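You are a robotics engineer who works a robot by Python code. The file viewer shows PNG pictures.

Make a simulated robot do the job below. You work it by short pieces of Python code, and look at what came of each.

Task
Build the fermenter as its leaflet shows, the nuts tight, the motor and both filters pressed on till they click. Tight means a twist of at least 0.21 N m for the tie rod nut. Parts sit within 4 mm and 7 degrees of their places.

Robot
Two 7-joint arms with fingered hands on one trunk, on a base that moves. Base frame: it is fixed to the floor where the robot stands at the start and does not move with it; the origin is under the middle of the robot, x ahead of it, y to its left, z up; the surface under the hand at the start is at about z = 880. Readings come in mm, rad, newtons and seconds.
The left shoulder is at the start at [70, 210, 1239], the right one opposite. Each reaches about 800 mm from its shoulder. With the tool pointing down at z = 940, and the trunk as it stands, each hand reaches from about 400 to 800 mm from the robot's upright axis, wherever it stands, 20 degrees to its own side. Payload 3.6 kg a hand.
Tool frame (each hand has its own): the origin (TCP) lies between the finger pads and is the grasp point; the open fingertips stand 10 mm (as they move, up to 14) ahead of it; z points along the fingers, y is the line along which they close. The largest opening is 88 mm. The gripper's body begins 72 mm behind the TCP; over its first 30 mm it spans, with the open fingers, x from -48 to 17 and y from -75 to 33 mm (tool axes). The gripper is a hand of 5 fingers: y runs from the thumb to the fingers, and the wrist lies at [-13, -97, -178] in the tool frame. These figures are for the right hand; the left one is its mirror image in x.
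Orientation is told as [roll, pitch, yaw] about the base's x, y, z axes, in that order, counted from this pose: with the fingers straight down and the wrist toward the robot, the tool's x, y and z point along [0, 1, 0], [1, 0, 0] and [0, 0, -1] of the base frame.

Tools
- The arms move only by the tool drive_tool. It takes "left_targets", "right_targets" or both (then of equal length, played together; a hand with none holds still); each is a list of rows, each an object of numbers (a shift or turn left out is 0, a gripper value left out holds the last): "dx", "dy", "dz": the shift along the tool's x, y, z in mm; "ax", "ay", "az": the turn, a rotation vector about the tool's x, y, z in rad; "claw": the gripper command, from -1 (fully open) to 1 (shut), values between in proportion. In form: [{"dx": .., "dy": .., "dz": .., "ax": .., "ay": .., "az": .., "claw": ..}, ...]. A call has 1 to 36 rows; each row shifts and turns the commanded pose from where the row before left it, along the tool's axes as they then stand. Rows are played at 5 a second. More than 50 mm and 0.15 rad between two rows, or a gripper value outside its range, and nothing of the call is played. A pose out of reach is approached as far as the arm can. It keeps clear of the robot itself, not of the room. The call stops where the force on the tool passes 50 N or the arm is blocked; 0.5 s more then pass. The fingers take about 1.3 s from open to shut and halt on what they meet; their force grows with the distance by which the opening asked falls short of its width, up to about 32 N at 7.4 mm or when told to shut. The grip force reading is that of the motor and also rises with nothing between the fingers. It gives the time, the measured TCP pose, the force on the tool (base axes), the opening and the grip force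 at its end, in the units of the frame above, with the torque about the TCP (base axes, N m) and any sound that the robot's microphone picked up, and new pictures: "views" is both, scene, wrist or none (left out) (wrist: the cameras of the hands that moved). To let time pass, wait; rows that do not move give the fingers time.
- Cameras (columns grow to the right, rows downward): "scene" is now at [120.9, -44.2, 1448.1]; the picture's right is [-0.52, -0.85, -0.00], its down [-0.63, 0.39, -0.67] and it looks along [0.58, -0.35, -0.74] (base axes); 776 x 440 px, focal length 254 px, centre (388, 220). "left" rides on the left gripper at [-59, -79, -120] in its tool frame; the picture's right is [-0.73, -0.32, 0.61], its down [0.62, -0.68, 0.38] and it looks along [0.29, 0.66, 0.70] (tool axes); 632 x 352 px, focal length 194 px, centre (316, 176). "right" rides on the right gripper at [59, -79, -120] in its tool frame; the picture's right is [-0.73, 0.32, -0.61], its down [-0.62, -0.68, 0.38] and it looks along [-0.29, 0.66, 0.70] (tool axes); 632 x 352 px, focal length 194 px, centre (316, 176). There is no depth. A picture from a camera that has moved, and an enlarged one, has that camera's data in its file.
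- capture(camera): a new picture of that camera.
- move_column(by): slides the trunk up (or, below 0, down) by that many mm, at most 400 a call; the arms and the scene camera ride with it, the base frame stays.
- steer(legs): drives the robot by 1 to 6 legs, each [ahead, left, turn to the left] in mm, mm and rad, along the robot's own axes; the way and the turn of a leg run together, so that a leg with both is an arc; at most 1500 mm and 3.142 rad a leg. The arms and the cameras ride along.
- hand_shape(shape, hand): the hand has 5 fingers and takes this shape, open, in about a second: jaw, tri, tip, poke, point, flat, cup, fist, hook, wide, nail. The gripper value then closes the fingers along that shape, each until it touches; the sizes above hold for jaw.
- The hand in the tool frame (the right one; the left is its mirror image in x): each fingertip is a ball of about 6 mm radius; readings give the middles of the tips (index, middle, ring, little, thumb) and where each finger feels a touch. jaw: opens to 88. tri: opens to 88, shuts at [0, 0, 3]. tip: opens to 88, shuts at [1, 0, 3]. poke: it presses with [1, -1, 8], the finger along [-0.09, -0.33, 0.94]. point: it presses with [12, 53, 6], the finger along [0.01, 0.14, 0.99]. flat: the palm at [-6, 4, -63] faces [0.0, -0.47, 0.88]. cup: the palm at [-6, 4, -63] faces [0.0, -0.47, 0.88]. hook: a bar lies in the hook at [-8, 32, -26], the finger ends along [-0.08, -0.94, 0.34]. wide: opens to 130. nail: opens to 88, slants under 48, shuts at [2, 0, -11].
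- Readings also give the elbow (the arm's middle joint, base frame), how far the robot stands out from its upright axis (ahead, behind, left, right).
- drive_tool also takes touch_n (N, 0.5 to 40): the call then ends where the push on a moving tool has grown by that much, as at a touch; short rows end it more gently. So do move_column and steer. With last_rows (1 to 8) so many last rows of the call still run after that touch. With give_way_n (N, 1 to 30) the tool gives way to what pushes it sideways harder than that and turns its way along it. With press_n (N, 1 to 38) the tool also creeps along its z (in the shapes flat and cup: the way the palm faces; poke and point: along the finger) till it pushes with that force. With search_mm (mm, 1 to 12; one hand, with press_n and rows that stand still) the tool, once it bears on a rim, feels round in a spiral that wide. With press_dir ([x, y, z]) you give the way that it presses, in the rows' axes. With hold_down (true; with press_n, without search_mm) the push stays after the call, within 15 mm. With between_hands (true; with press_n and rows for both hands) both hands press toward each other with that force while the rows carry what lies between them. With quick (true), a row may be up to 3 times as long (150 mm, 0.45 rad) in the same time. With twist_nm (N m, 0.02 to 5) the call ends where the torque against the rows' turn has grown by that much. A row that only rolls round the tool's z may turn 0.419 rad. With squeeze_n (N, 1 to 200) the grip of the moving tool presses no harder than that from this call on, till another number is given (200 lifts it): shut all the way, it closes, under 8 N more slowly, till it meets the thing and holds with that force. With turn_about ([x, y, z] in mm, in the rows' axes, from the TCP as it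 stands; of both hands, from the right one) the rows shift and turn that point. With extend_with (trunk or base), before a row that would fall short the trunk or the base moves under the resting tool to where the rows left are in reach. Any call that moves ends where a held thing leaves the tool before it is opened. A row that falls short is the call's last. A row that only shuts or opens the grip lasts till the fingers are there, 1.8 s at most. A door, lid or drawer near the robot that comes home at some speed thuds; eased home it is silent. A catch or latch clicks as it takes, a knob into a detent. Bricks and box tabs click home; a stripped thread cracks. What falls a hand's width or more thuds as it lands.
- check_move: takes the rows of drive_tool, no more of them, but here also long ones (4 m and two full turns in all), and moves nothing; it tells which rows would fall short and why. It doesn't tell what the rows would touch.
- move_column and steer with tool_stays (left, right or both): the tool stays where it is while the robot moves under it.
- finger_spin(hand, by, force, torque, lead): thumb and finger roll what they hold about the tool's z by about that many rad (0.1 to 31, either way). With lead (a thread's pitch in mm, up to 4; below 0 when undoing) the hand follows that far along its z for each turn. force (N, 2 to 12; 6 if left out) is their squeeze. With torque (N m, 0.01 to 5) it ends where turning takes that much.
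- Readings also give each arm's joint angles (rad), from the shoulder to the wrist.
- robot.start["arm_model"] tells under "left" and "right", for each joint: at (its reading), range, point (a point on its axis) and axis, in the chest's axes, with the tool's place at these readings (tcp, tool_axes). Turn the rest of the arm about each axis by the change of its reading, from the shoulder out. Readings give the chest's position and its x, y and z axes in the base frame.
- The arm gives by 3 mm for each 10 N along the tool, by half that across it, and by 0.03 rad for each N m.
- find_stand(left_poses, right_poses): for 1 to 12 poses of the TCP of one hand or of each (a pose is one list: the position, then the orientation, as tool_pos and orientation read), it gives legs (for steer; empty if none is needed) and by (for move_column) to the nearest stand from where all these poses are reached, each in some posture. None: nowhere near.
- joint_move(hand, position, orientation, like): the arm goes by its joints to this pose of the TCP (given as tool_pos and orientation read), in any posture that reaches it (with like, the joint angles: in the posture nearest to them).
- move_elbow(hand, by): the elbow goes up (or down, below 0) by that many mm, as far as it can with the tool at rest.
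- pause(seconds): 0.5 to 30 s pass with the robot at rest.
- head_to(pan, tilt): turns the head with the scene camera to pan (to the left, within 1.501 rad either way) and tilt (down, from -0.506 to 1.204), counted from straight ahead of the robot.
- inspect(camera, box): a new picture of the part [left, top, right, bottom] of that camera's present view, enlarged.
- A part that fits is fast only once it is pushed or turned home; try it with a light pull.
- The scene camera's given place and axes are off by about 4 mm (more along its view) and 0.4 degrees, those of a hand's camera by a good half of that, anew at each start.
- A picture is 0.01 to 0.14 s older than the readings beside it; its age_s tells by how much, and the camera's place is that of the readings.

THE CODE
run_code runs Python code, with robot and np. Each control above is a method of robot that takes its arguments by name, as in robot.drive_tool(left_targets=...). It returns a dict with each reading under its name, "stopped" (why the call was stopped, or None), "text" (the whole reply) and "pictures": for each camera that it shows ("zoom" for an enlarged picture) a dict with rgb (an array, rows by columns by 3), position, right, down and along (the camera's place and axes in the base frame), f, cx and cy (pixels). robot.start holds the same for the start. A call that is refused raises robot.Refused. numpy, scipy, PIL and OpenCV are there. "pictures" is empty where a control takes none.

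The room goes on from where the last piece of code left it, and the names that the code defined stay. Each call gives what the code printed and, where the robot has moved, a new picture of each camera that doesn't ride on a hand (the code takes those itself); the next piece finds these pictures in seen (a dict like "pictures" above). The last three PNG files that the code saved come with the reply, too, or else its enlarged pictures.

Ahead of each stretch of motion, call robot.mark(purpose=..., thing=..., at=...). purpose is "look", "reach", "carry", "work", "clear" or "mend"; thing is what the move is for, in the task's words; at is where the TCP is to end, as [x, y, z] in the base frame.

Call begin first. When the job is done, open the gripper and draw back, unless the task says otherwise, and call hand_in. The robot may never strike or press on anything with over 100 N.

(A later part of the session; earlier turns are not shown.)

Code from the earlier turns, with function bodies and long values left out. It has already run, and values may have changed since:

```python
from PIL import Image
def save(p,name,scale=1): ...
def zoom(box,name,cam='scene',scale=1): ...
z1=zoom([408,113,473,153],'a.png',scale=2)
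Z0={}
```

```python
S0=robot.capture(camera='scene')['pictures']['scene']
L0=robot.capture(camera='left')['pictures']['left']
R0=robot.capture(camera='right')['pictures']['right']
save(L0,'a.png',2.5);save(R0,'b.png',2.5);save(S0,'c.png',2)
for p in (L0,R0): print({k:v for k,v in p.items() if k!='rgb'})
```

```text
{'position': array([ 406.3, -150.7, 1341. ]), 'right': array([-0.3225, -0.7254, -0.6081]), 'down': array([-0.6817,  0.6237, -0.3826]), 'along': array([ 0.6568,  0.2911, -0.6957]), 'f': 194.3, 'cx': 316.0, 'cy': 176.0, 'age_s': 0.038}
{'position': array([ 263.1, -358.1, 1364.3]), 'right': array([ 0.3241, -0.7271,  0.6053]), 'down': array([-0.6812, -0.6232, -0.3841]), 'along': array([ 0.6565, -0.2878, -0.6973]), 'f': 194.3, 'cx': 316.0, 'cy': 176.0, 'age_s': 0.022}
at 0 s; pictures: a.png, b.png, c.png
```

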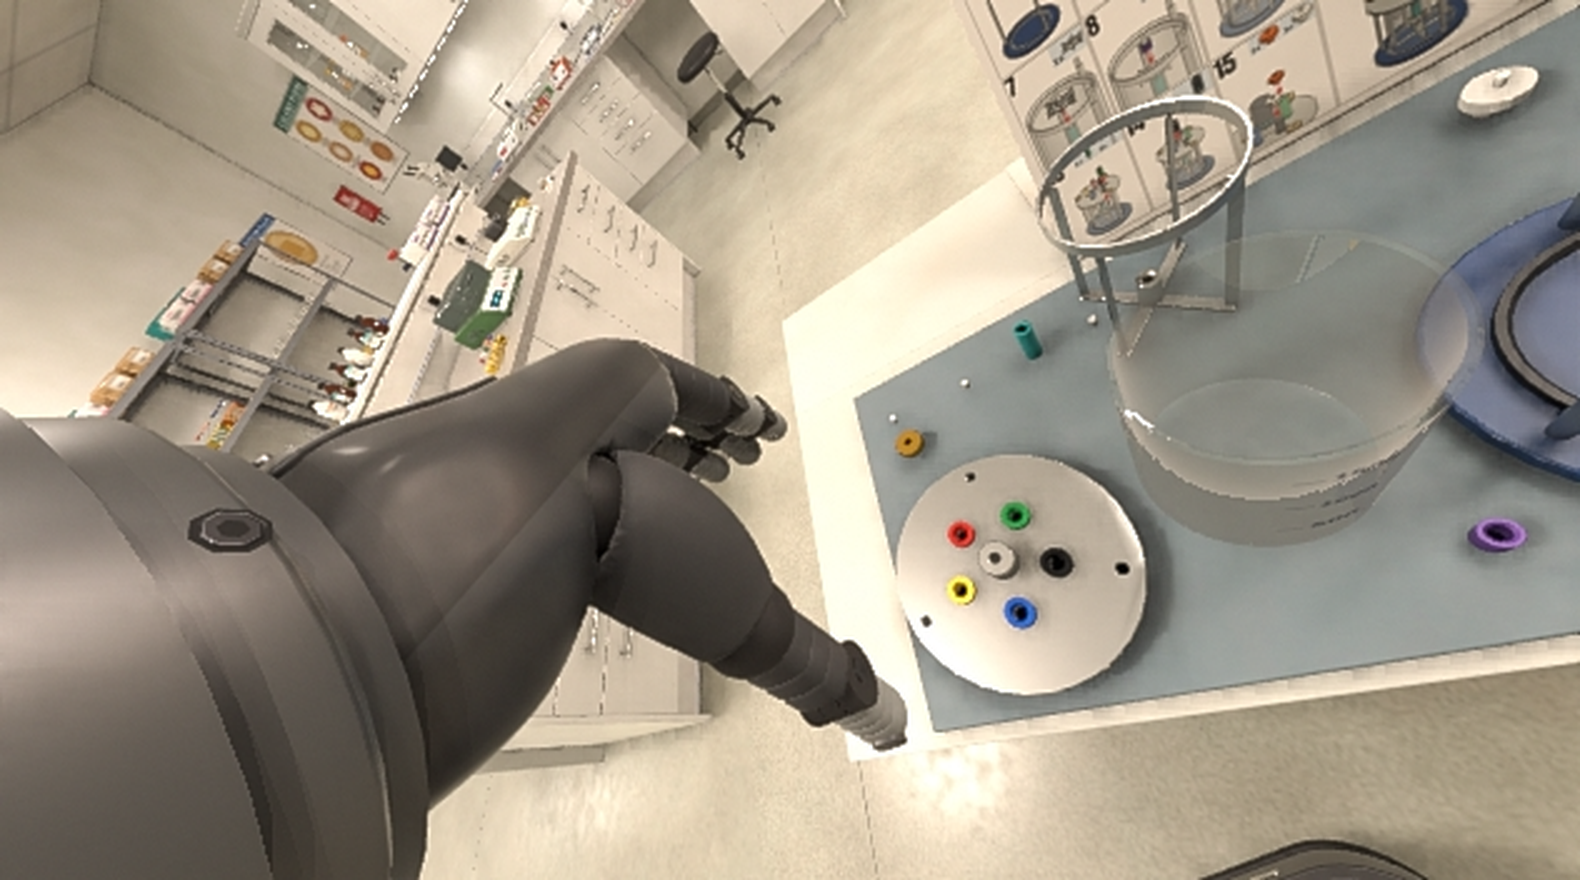

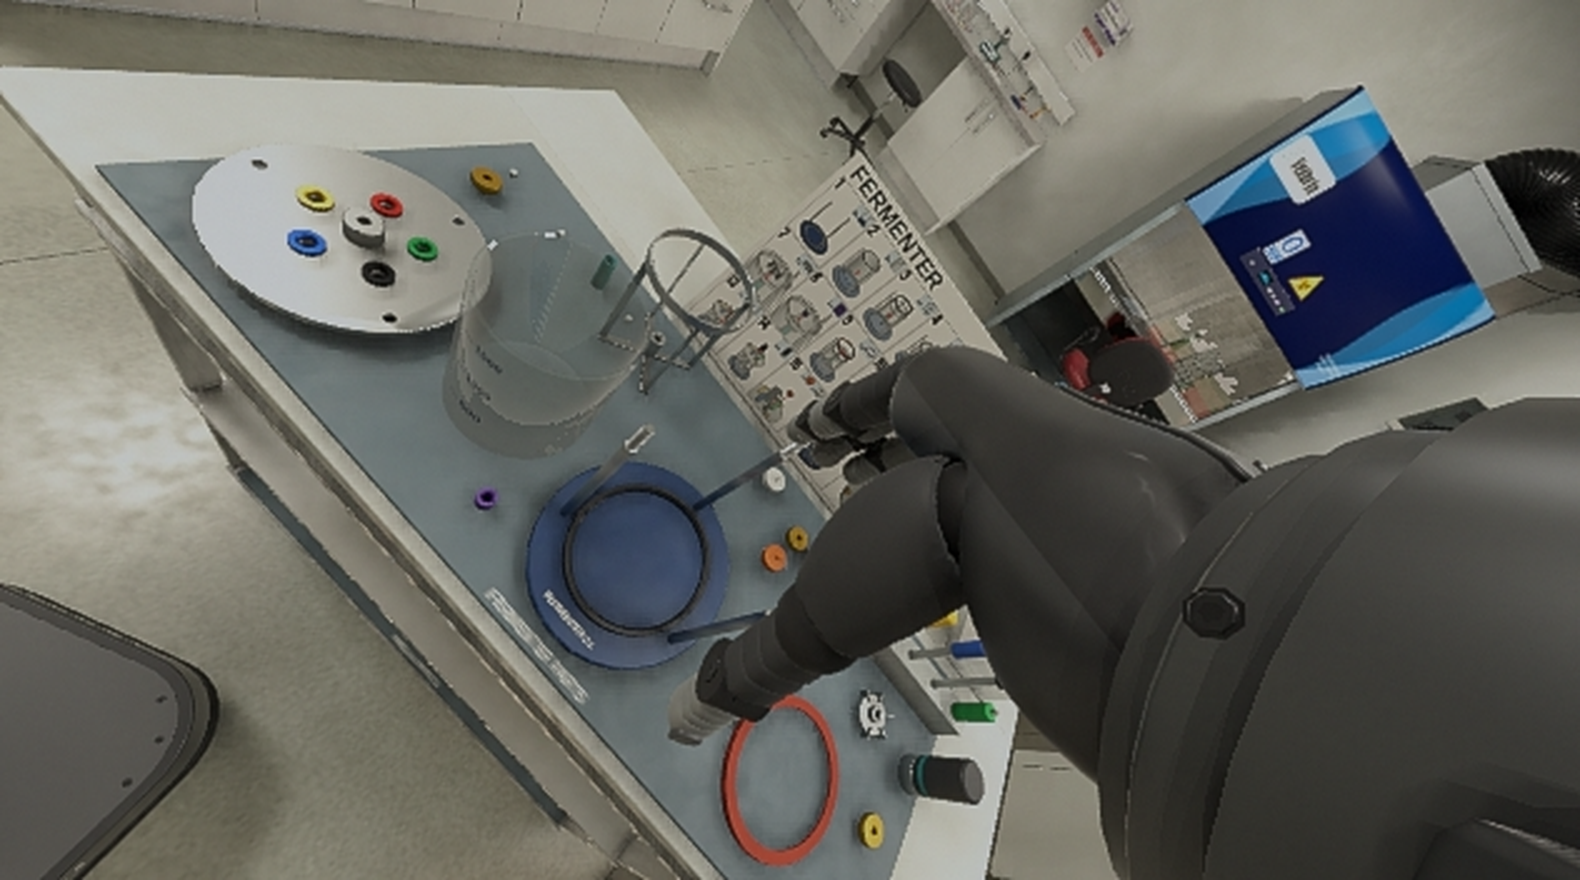

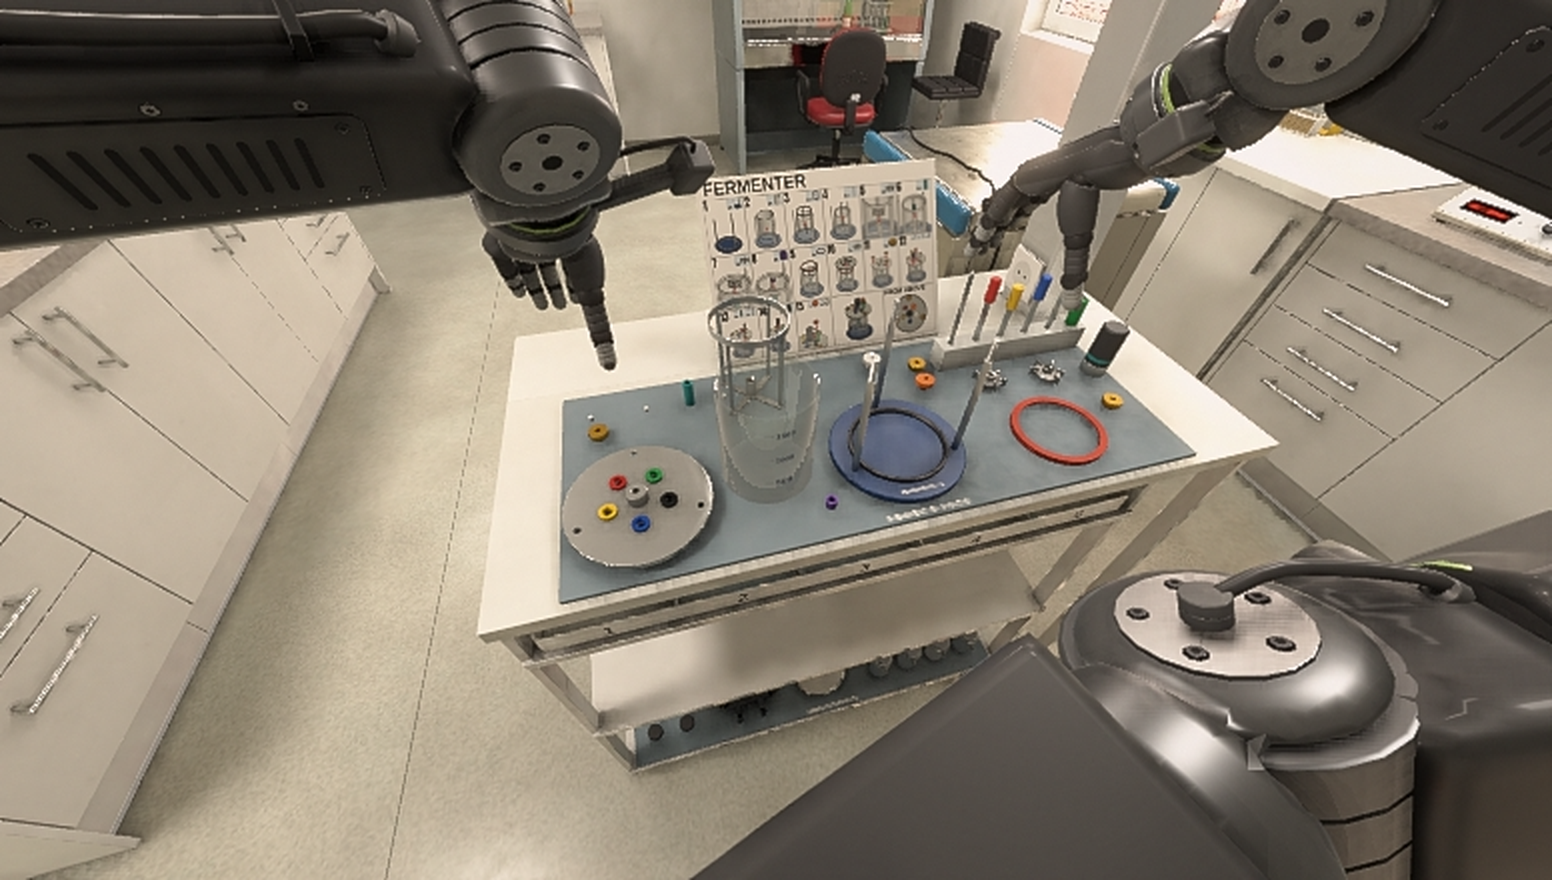

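```python
import cv2, time
from scipy.spatial.transform import Rotation as Rot
from scipy.optimize import least_squares
np.set_printoptions(precision=2,suppress=True,linewidth=160)
def ray(p,u,v,s=1):
    d=p['along']+p['right']*((u/s-p['cx'])/p['f'])+p['down']*((v/s-p['cy'])/p['f'])
    return np.array(p['position'],float),d/np.linalg.norm(d)
def onz(p,u,v,z,s=1):
    o,d=ray(p,u,v,s); return o+d*(z-o[2])/d[2]
def proj(p,X,s=1):
    X=np.asarray(X,float)-p['position']; z=X@p['along']
    return np.stack([(X@p['right']/z*p['f']+p['cx'])*s,(X@p['down']/z*p['f']+p['cy'])*s],-1)
def tri(*rays):
    A=np.zeros((3,3));b=np.zeros(3)
    for o,d in rays:
        M=np.eye(3)-np.outer(d,d);A+=M;b+=M@o
    X=np.linalg.solve(A,b)
    return X,np.array([np.linalg.norm(np.cross(X-o,d)) for o,d in rays])
pts={'mat FL':[(S0,560,602,2),(L0,935,731,2.5),(R0,96,165,2.5)],
'mat BL':[(S0,563,401,2),(L0,855,399,2.5),(R0,531,142,2.5)],
'tab FL':[(S0,478,635,2),(L0,851,760,2.5)],
'tab BL':[(S0,516,337,2),(L0,783,322,2.5),(R0,614,91,2.5)],
'lidhub':[(Z0['a'],638,482,2),(L0,995,557,2.5),(R0,365,221,2.5)],
'h1':[(Z0['a'],631,336,2),(L0,970,477,2.5),(R0,459,221,2.5)],
'h2':[(Z0['a'],900,538,2),(L0,1122,568,2.5),(R0,390,318,2.5)],
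'h3':[(Z0['a'],404,642,2),(L0,926,621,2.5),(R0,260,164,2.5)],
'nutL':[(Z0['a'],487,241,2),(L0,908,442,2.5),(R0,487,180,2.5)],
'teal':[(Z0['a'],845,50,2),(L0,1023,327,2.5),(R0,609,261,2.5)],
'purple':[(Z0['a'],1424,517,2),(L0,1499,532,2.5),(R0,487,496,2.5)],
'socket':[(Z0['a'],1099,39,2),(L0,1148,277,2.5),(R0,658,340,2.5)],
'rodA':[(Z0['b'],861,274,2),(R0,648,431,2.5)],
'rodAb':[(Z0['b'],793,641,2),(R0,568,511,2.5)],
'rodBb':[(Z0['b'],863,429,2),(R0,699,505,2.5)],
'rodCb':[(Z0['b'],1130,571,2),(R0,673,638,2.5)],
'nutR':[(Z0['c'],1057,569,2),(R0,874,831,2.5)],
'nutM':[(Z0['c'],305,429,2),(R0,799,539,2.5)],
'imp2':[(Z0['c'],809,451,2),(R0,876,715,2.5)],
'motor':[(Z0['c'],1073,294,2),(R0,972,782,2.5)],
}
for k,v in pts.items():
    X,e=tri(*[ray(*a) for a in v]); print(k,X,e)
for n,(u,v) in dict(matFR=(1194,455),tabFR=(1278,444)).items(): print(n,onz(S0,u,v,881,2))
```

```text
mat FL [469.35  34.24 887.03] [1.75 1.12 0.7 ]
mat BL [818.53 -62.3  880.68] [2.19 2.3  1.3 ]
tab FL [481.72 123.8  882.7 ] [1.09 1.09]
tab BL [1049.71  -34.62  874.34] [3.91 3.84 0.32]
lidhub [548.97 -94.7  922.  ] [1.05 1.79 0.86]
h1 [ 630.46 -117.21  900.5 ] [1.14 1.38 0.96]
h2 [ 499.18 -162.36  902.15] [2.23 2.94 0.86]
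h3 [541.66 -11.44 904.79] [0.74 0.66 0.3 ]
nutL [708.7  -88.15 893.64] [0.49 2.03 1.85]
teal [ 708.84 -240.12  923.05] [3.4  5.54 2.54]
purple [ 421.48 -319.4   895.31] [5.08 5.73 1.08]
socket [ 678.59 -337.78  907.33] [4.04 6.28 2.34]
rodA [ 452.77 -378.97 1078.86] [0.51 0.51]
rodAb [ 455.21 -380.04  879.96] [0.11 0.11]
rodBb [ 548.01 -492.09  873.77] [1.99 1.99]
rodCb [ 412.89 -538.64  870.85] [1.39 1.39]
nutR [ 360.09 -868.75  856.  ] [6.07 6.07]
nutM [ 609.25 -641.23  858.99] [0.03 0.03]
imp2 [ 475.29 -845.41  850.67] [3.96 3.96]
motor [ 445.43 -952.11  920.13] [5.19 5.19]
matFR [ 217.27 -820.43  881.  ]
tabFR [ 164.18 -949.08  881.  ]
at 0 s; pictures: none, as the robot has not moved
```

```python
import pickle,os
from PIL import ImageDraw
DIM={'scene':(776,440),'left':(632,352),'right':(632,352)}
def hires(cam,box=None,k=6):
    base=robot.capture(camera=cam); bp=base['pictures'][cam]
    W,H=DIM[cam]
    if box is None: box=[0,0,W,H]
    x0,y0,x1,y1=[int(round(v)) for v in box]; x0=max(x0,0);y0=max(y0,0);x1=min(x1,W);y1=min(y1,H)
    tw,th=int(W/k),int(H/k)
    if x1-x0<tw: x0=int(np.clip((x0+x1-tw)//2,0,W-tw)); x1=x0+tw
    if y1-y0<th: y0=int(np.clip((y0+y1-th)//2,0,H-th)); y1=y0+th
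    out=np.zeros(((y1-y0)*k,(x1-x0)*k,3),np.uint8)
    f=bp['f']*k; cx=(bp['cx']-x0)*k; cy=(bp['cy']-y0)*k
    xs=np.linspace(x0,x1-tw,int(np.ceil((x1-x0-tw)/(tw-3)))+1).round().astype(int)
    ys=np.linspace(y0,y1-th,int(np.ceil((y1-y0-th)/(th-3)))+1).round().astype(int)
    best=np.full(out.shape[:2],-1,np.float32)
    for yy in ys:
        for xx in xs:
            z=robot.inspect(camera=cam,box=[int(xx),int(yy),int(xx+tw),int(yy+th)])['pictures']['zoom']
            s=f/z['f']
            M=np.array([[s,0,(0.5-z['cx'])*s+cx-0.5],[0,s,(0.5-z['cy'])*s+cy-0.5]])
            im=cv2.warpAffine(z['rgb'].astype(np.uint8),M,(out.shape[1],out.shape[0]),flags=cv2.INTER_LINEAR)
            h,w=z['rgb'].shape[:2]
            wt=np.minimum.outer(np.minimum(np.arange(h),np.arange(h)[::-1]),np.minimum(np.arange(w),np.arange(w)[::-1])).astype(np.float32)+1
            wt=cv2.warpAffine(wt,M,(out.shape[1],out.shape[0]))
            m=(wt>best)&(wt>0.99); out[m]=im[m]; best[m]=wt[m]
    p={kk:np.array(bp[kk],float) for kk in ('position','right','down','along')}
    p.update(rgb=out,f=f,cx=cx,cy=cy,cam=cam)
    return p
t=time.time()
V={}
V['s0']=hires('scene',[225,70,650,330]); print(time.time()-t)
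V['l0']=hires('left',[290,0,632,320]); print(time.time()-t)
V['r0']=hires('right',[0,20,420,352]); print(time.time()-t)
print(robot.capture(camera='scene').keys())
def crop(p,box,name,s=1,grid=100,draw=None):
    x0,y0,x1,y1=[int(v) for v in box]
    im=Image.fromarray(p['rgb']).crop((x0,y0,x1,y1)).resize((int((x1-x0)*s),int((y1-y0)*s)),Image.BICUBIC)
    d=ImageDraw.Draw(im)
    if grid:
        for x in range((x0//grid+1)*grid,x1,grid):
            d.line([((x-x0)*s,0),((x-x0)*s,8)],fill=(255,255,0)); d.text(((x-x0)*s+2,8),str(x),fill=(255,255,0))
        for y in range((y0//grid+1)*grid,y1,grid):
            d.line([(0,(y-y0)*s),(8,(y-y0)*s)],fill=(255,255,0)); d.text((10,(y-y0)*s-4),str(y),fill=(255,255,0))
    if draw:
        for P,col in draw:
            for u,v in np.atleast_2d(P):
                a,b=(u-x0)*s,(v-y0)*s
                d.rectangle([a-0.9,b-0.9,a+0.4,b+0.4],fill=col)
    if name: im.save(name)
    return im
for k in V: print(k,V[k]['rgb'].shape)
crop(V['s0'],[1350,300,2250,900],'a.png',1.7)
crop(V['l0'],[300,700,1300,1600],'b.png',1.2)
crop(V['r0'],[1500,1300,2500,1990],'c.png',1.5)
```

```text
18.429239749908447
34.134793281555176
54.520880460739136
dict_keys(['stopped', 'text', 'taken', 'pictures'])
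s0 (1560, 2550, 3)
l0 (1920, 2052, 3)
r0 (1992, 2520, 3)
at 0 s; pictures: a.png, b.png, c.png
```

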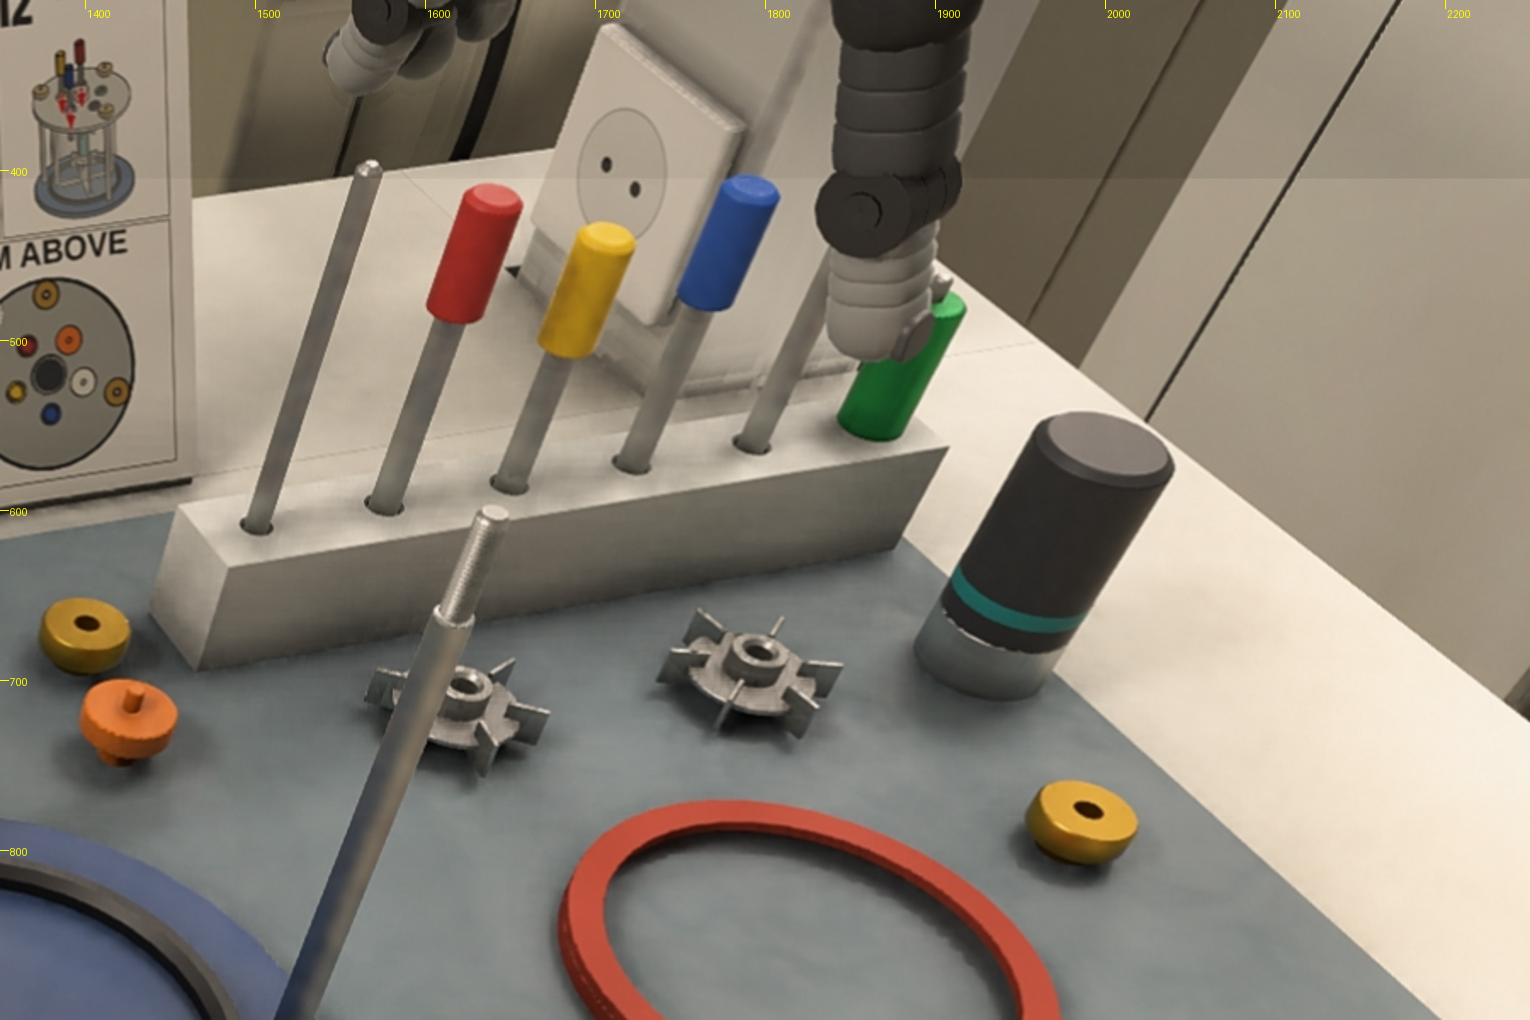

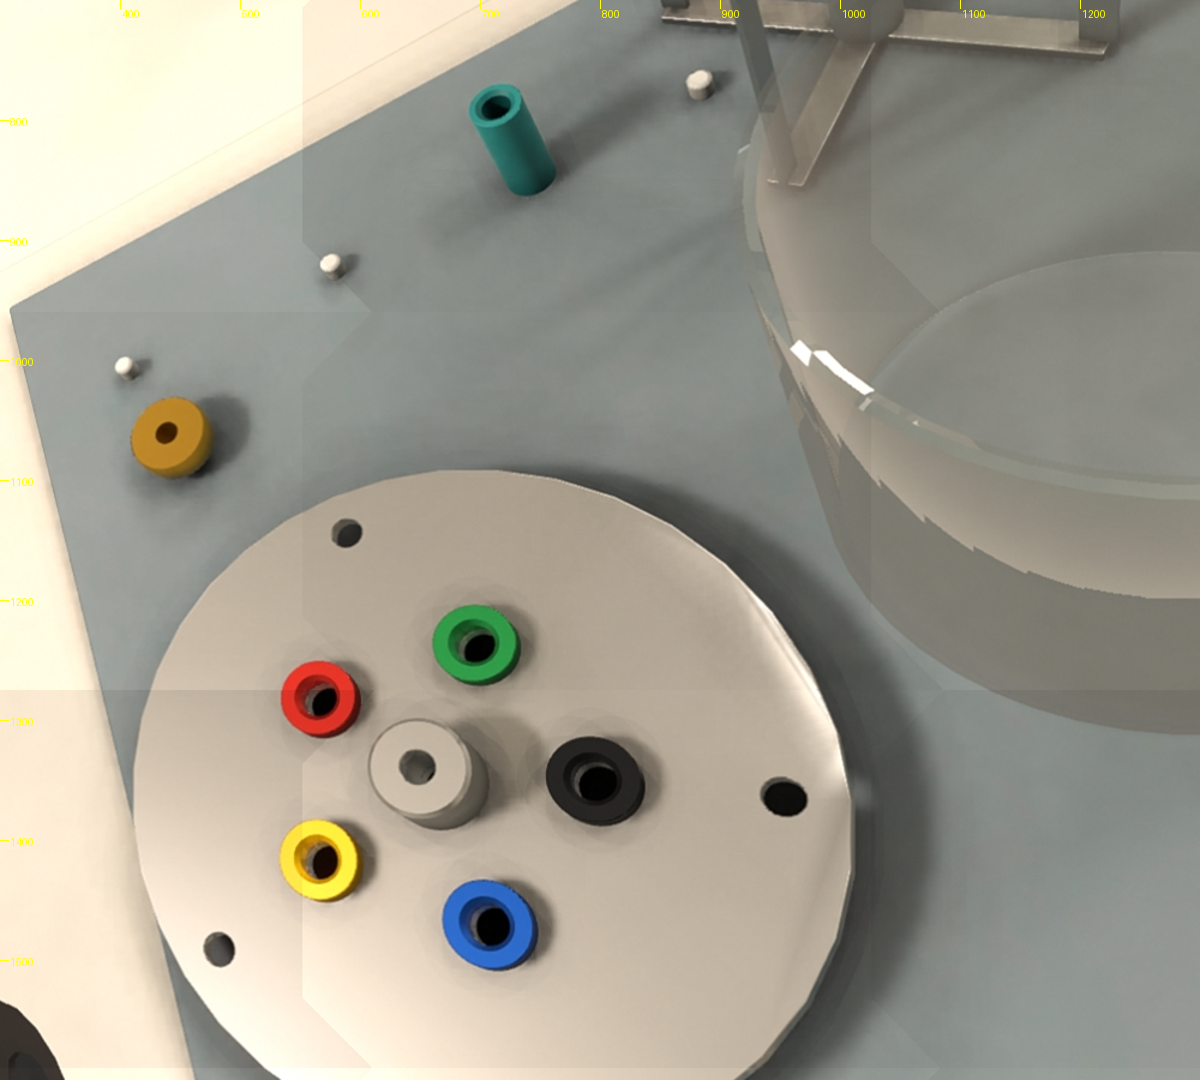

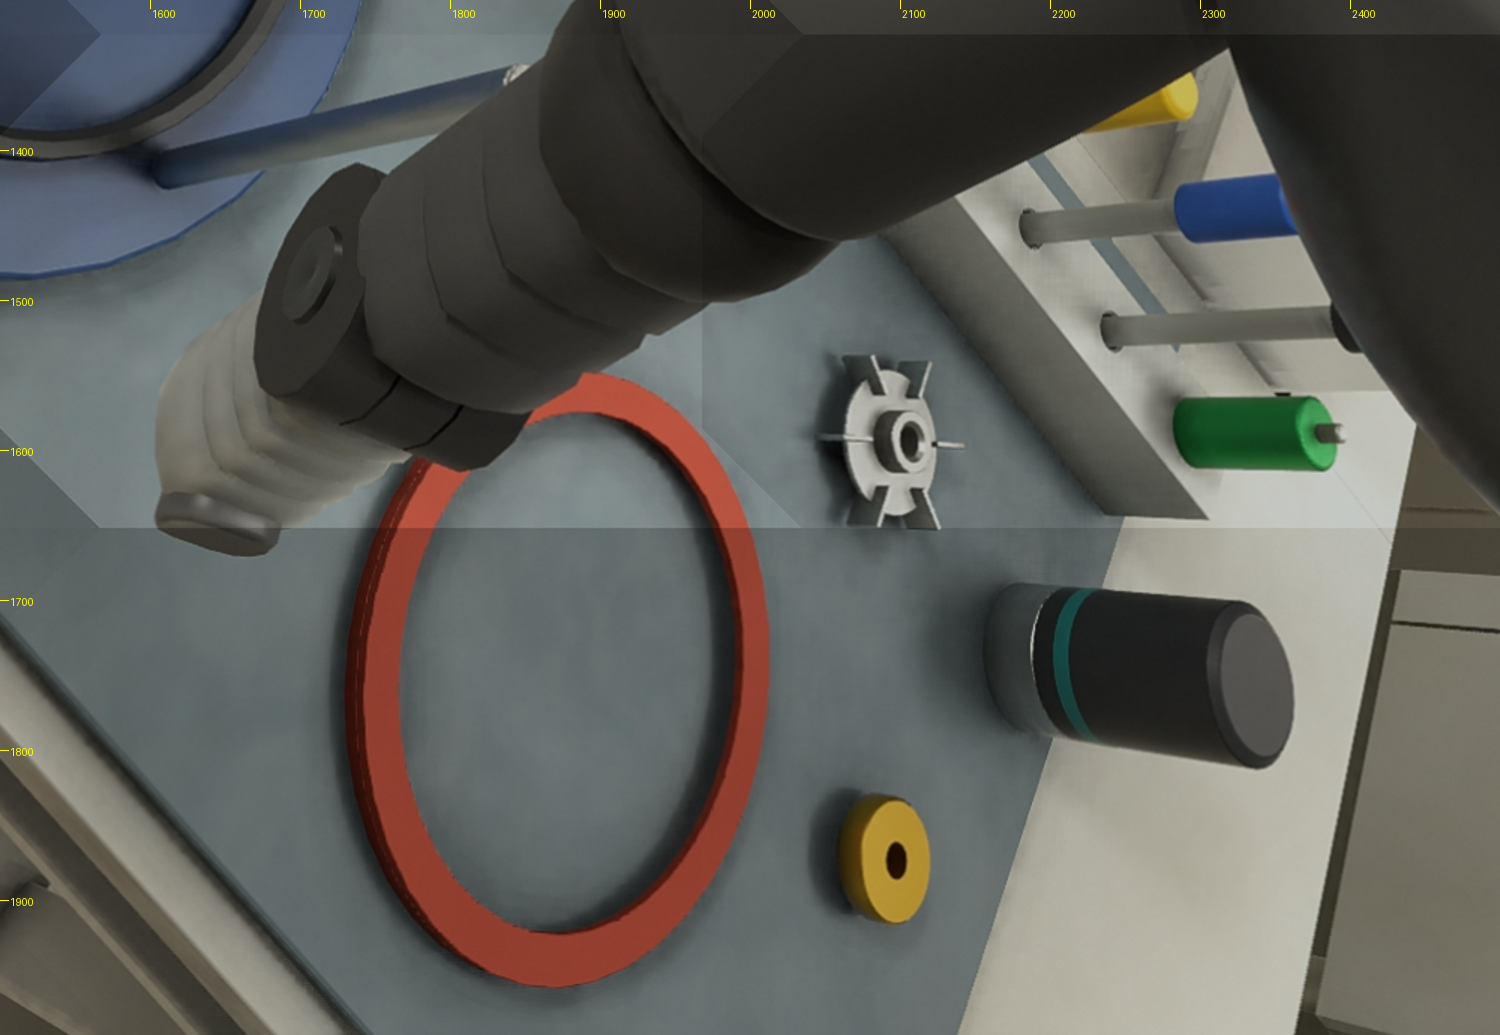

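```python
crop(V['s0'],[300,650,1300,1400],'a.png',1.5)
crop(V['s0'],[1000,450,1800,1200],'b.png',1.5)
crop(V['r0'],[200,180,1700,950],'c.png',1)
```

```text
at 0 s; pictures: a.png, b.png, c.png
```

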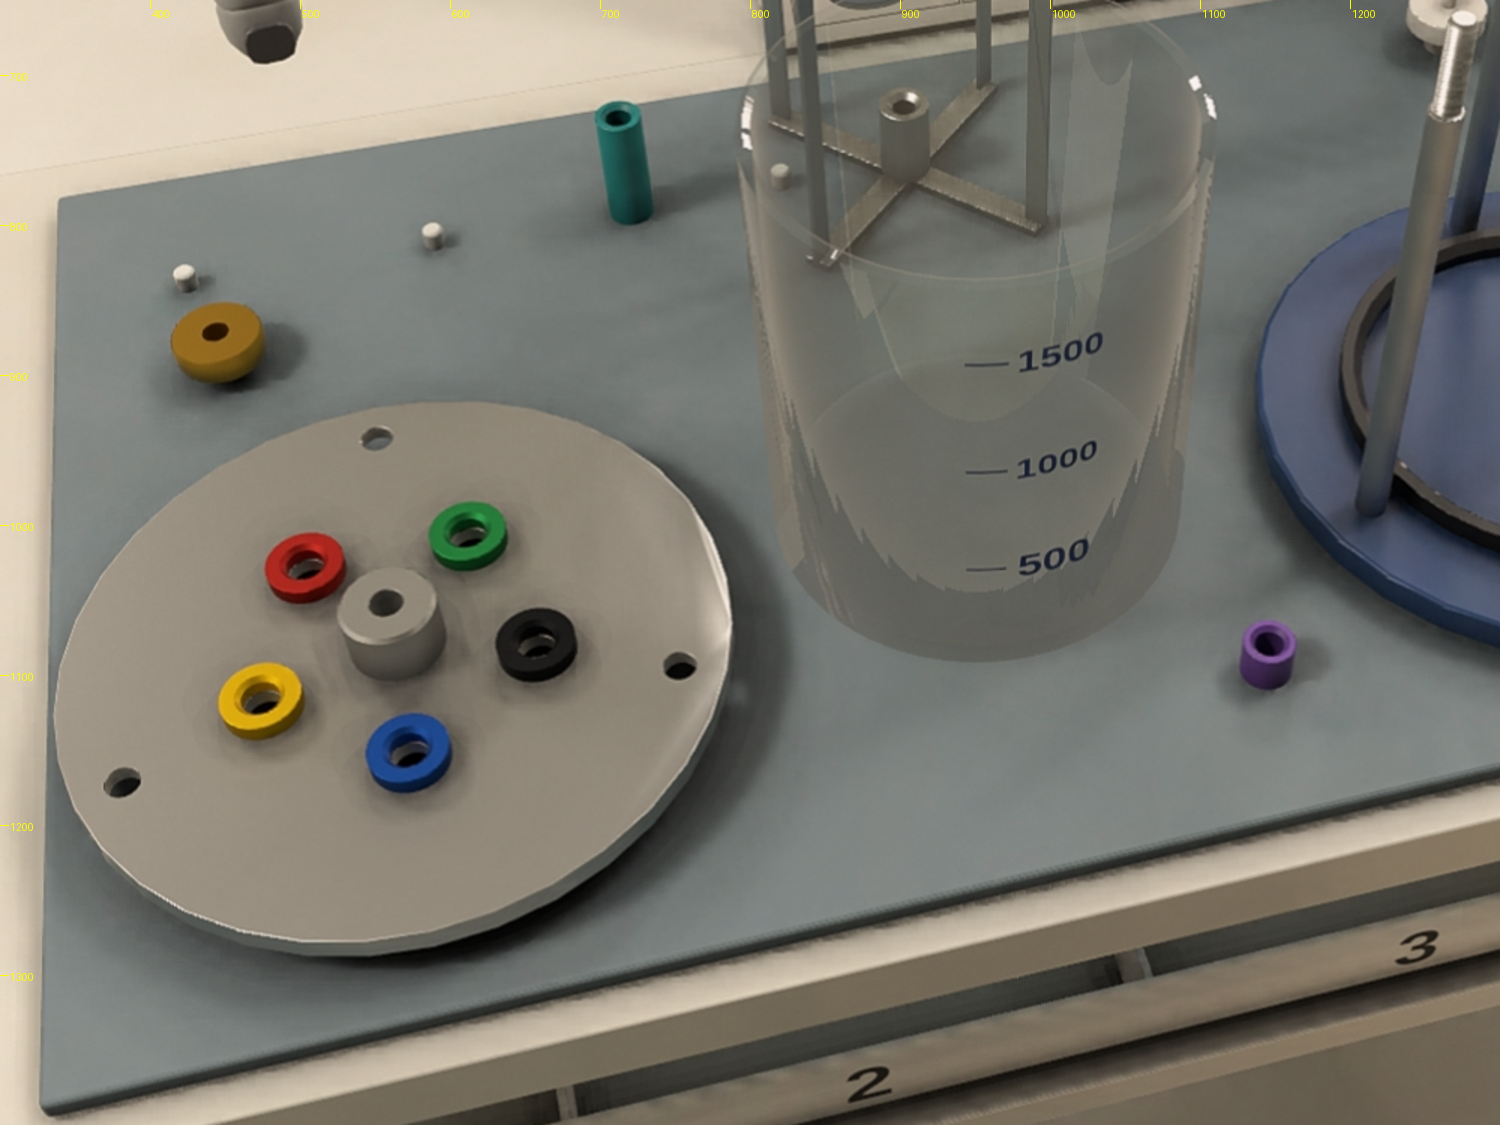

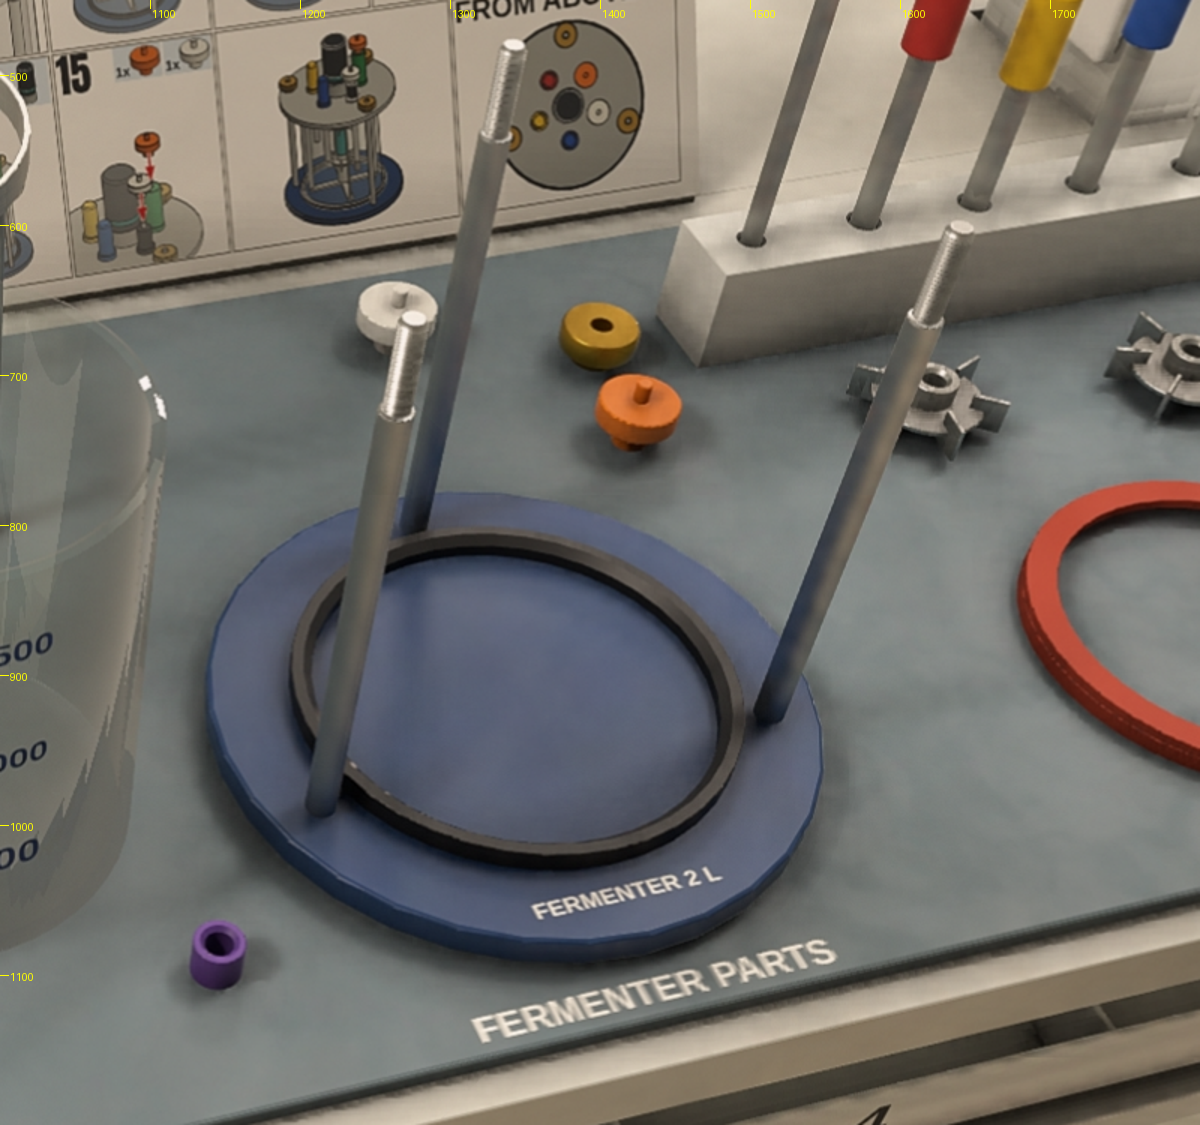

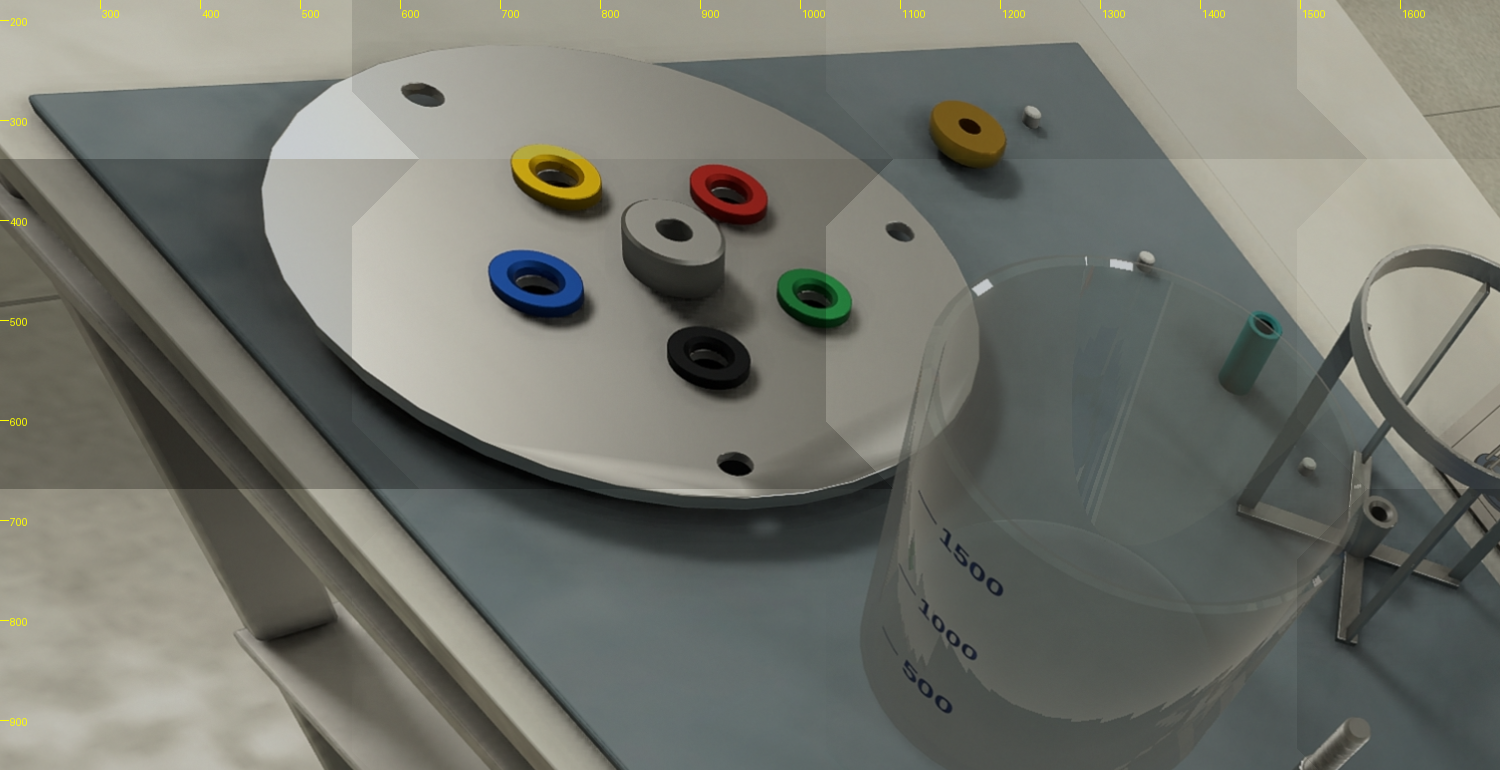

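```python
crop(V['r0'],[1100,400,2100,1500],'a.png',1.1)
crop(V['l0'],[700,100,2050,1400],'b.png',1)
crop(V['s0'],[200,150,1200,750],'c.png',1.5)
```

```text
at 0 s; pictures: a.png, b.png, c.png
```

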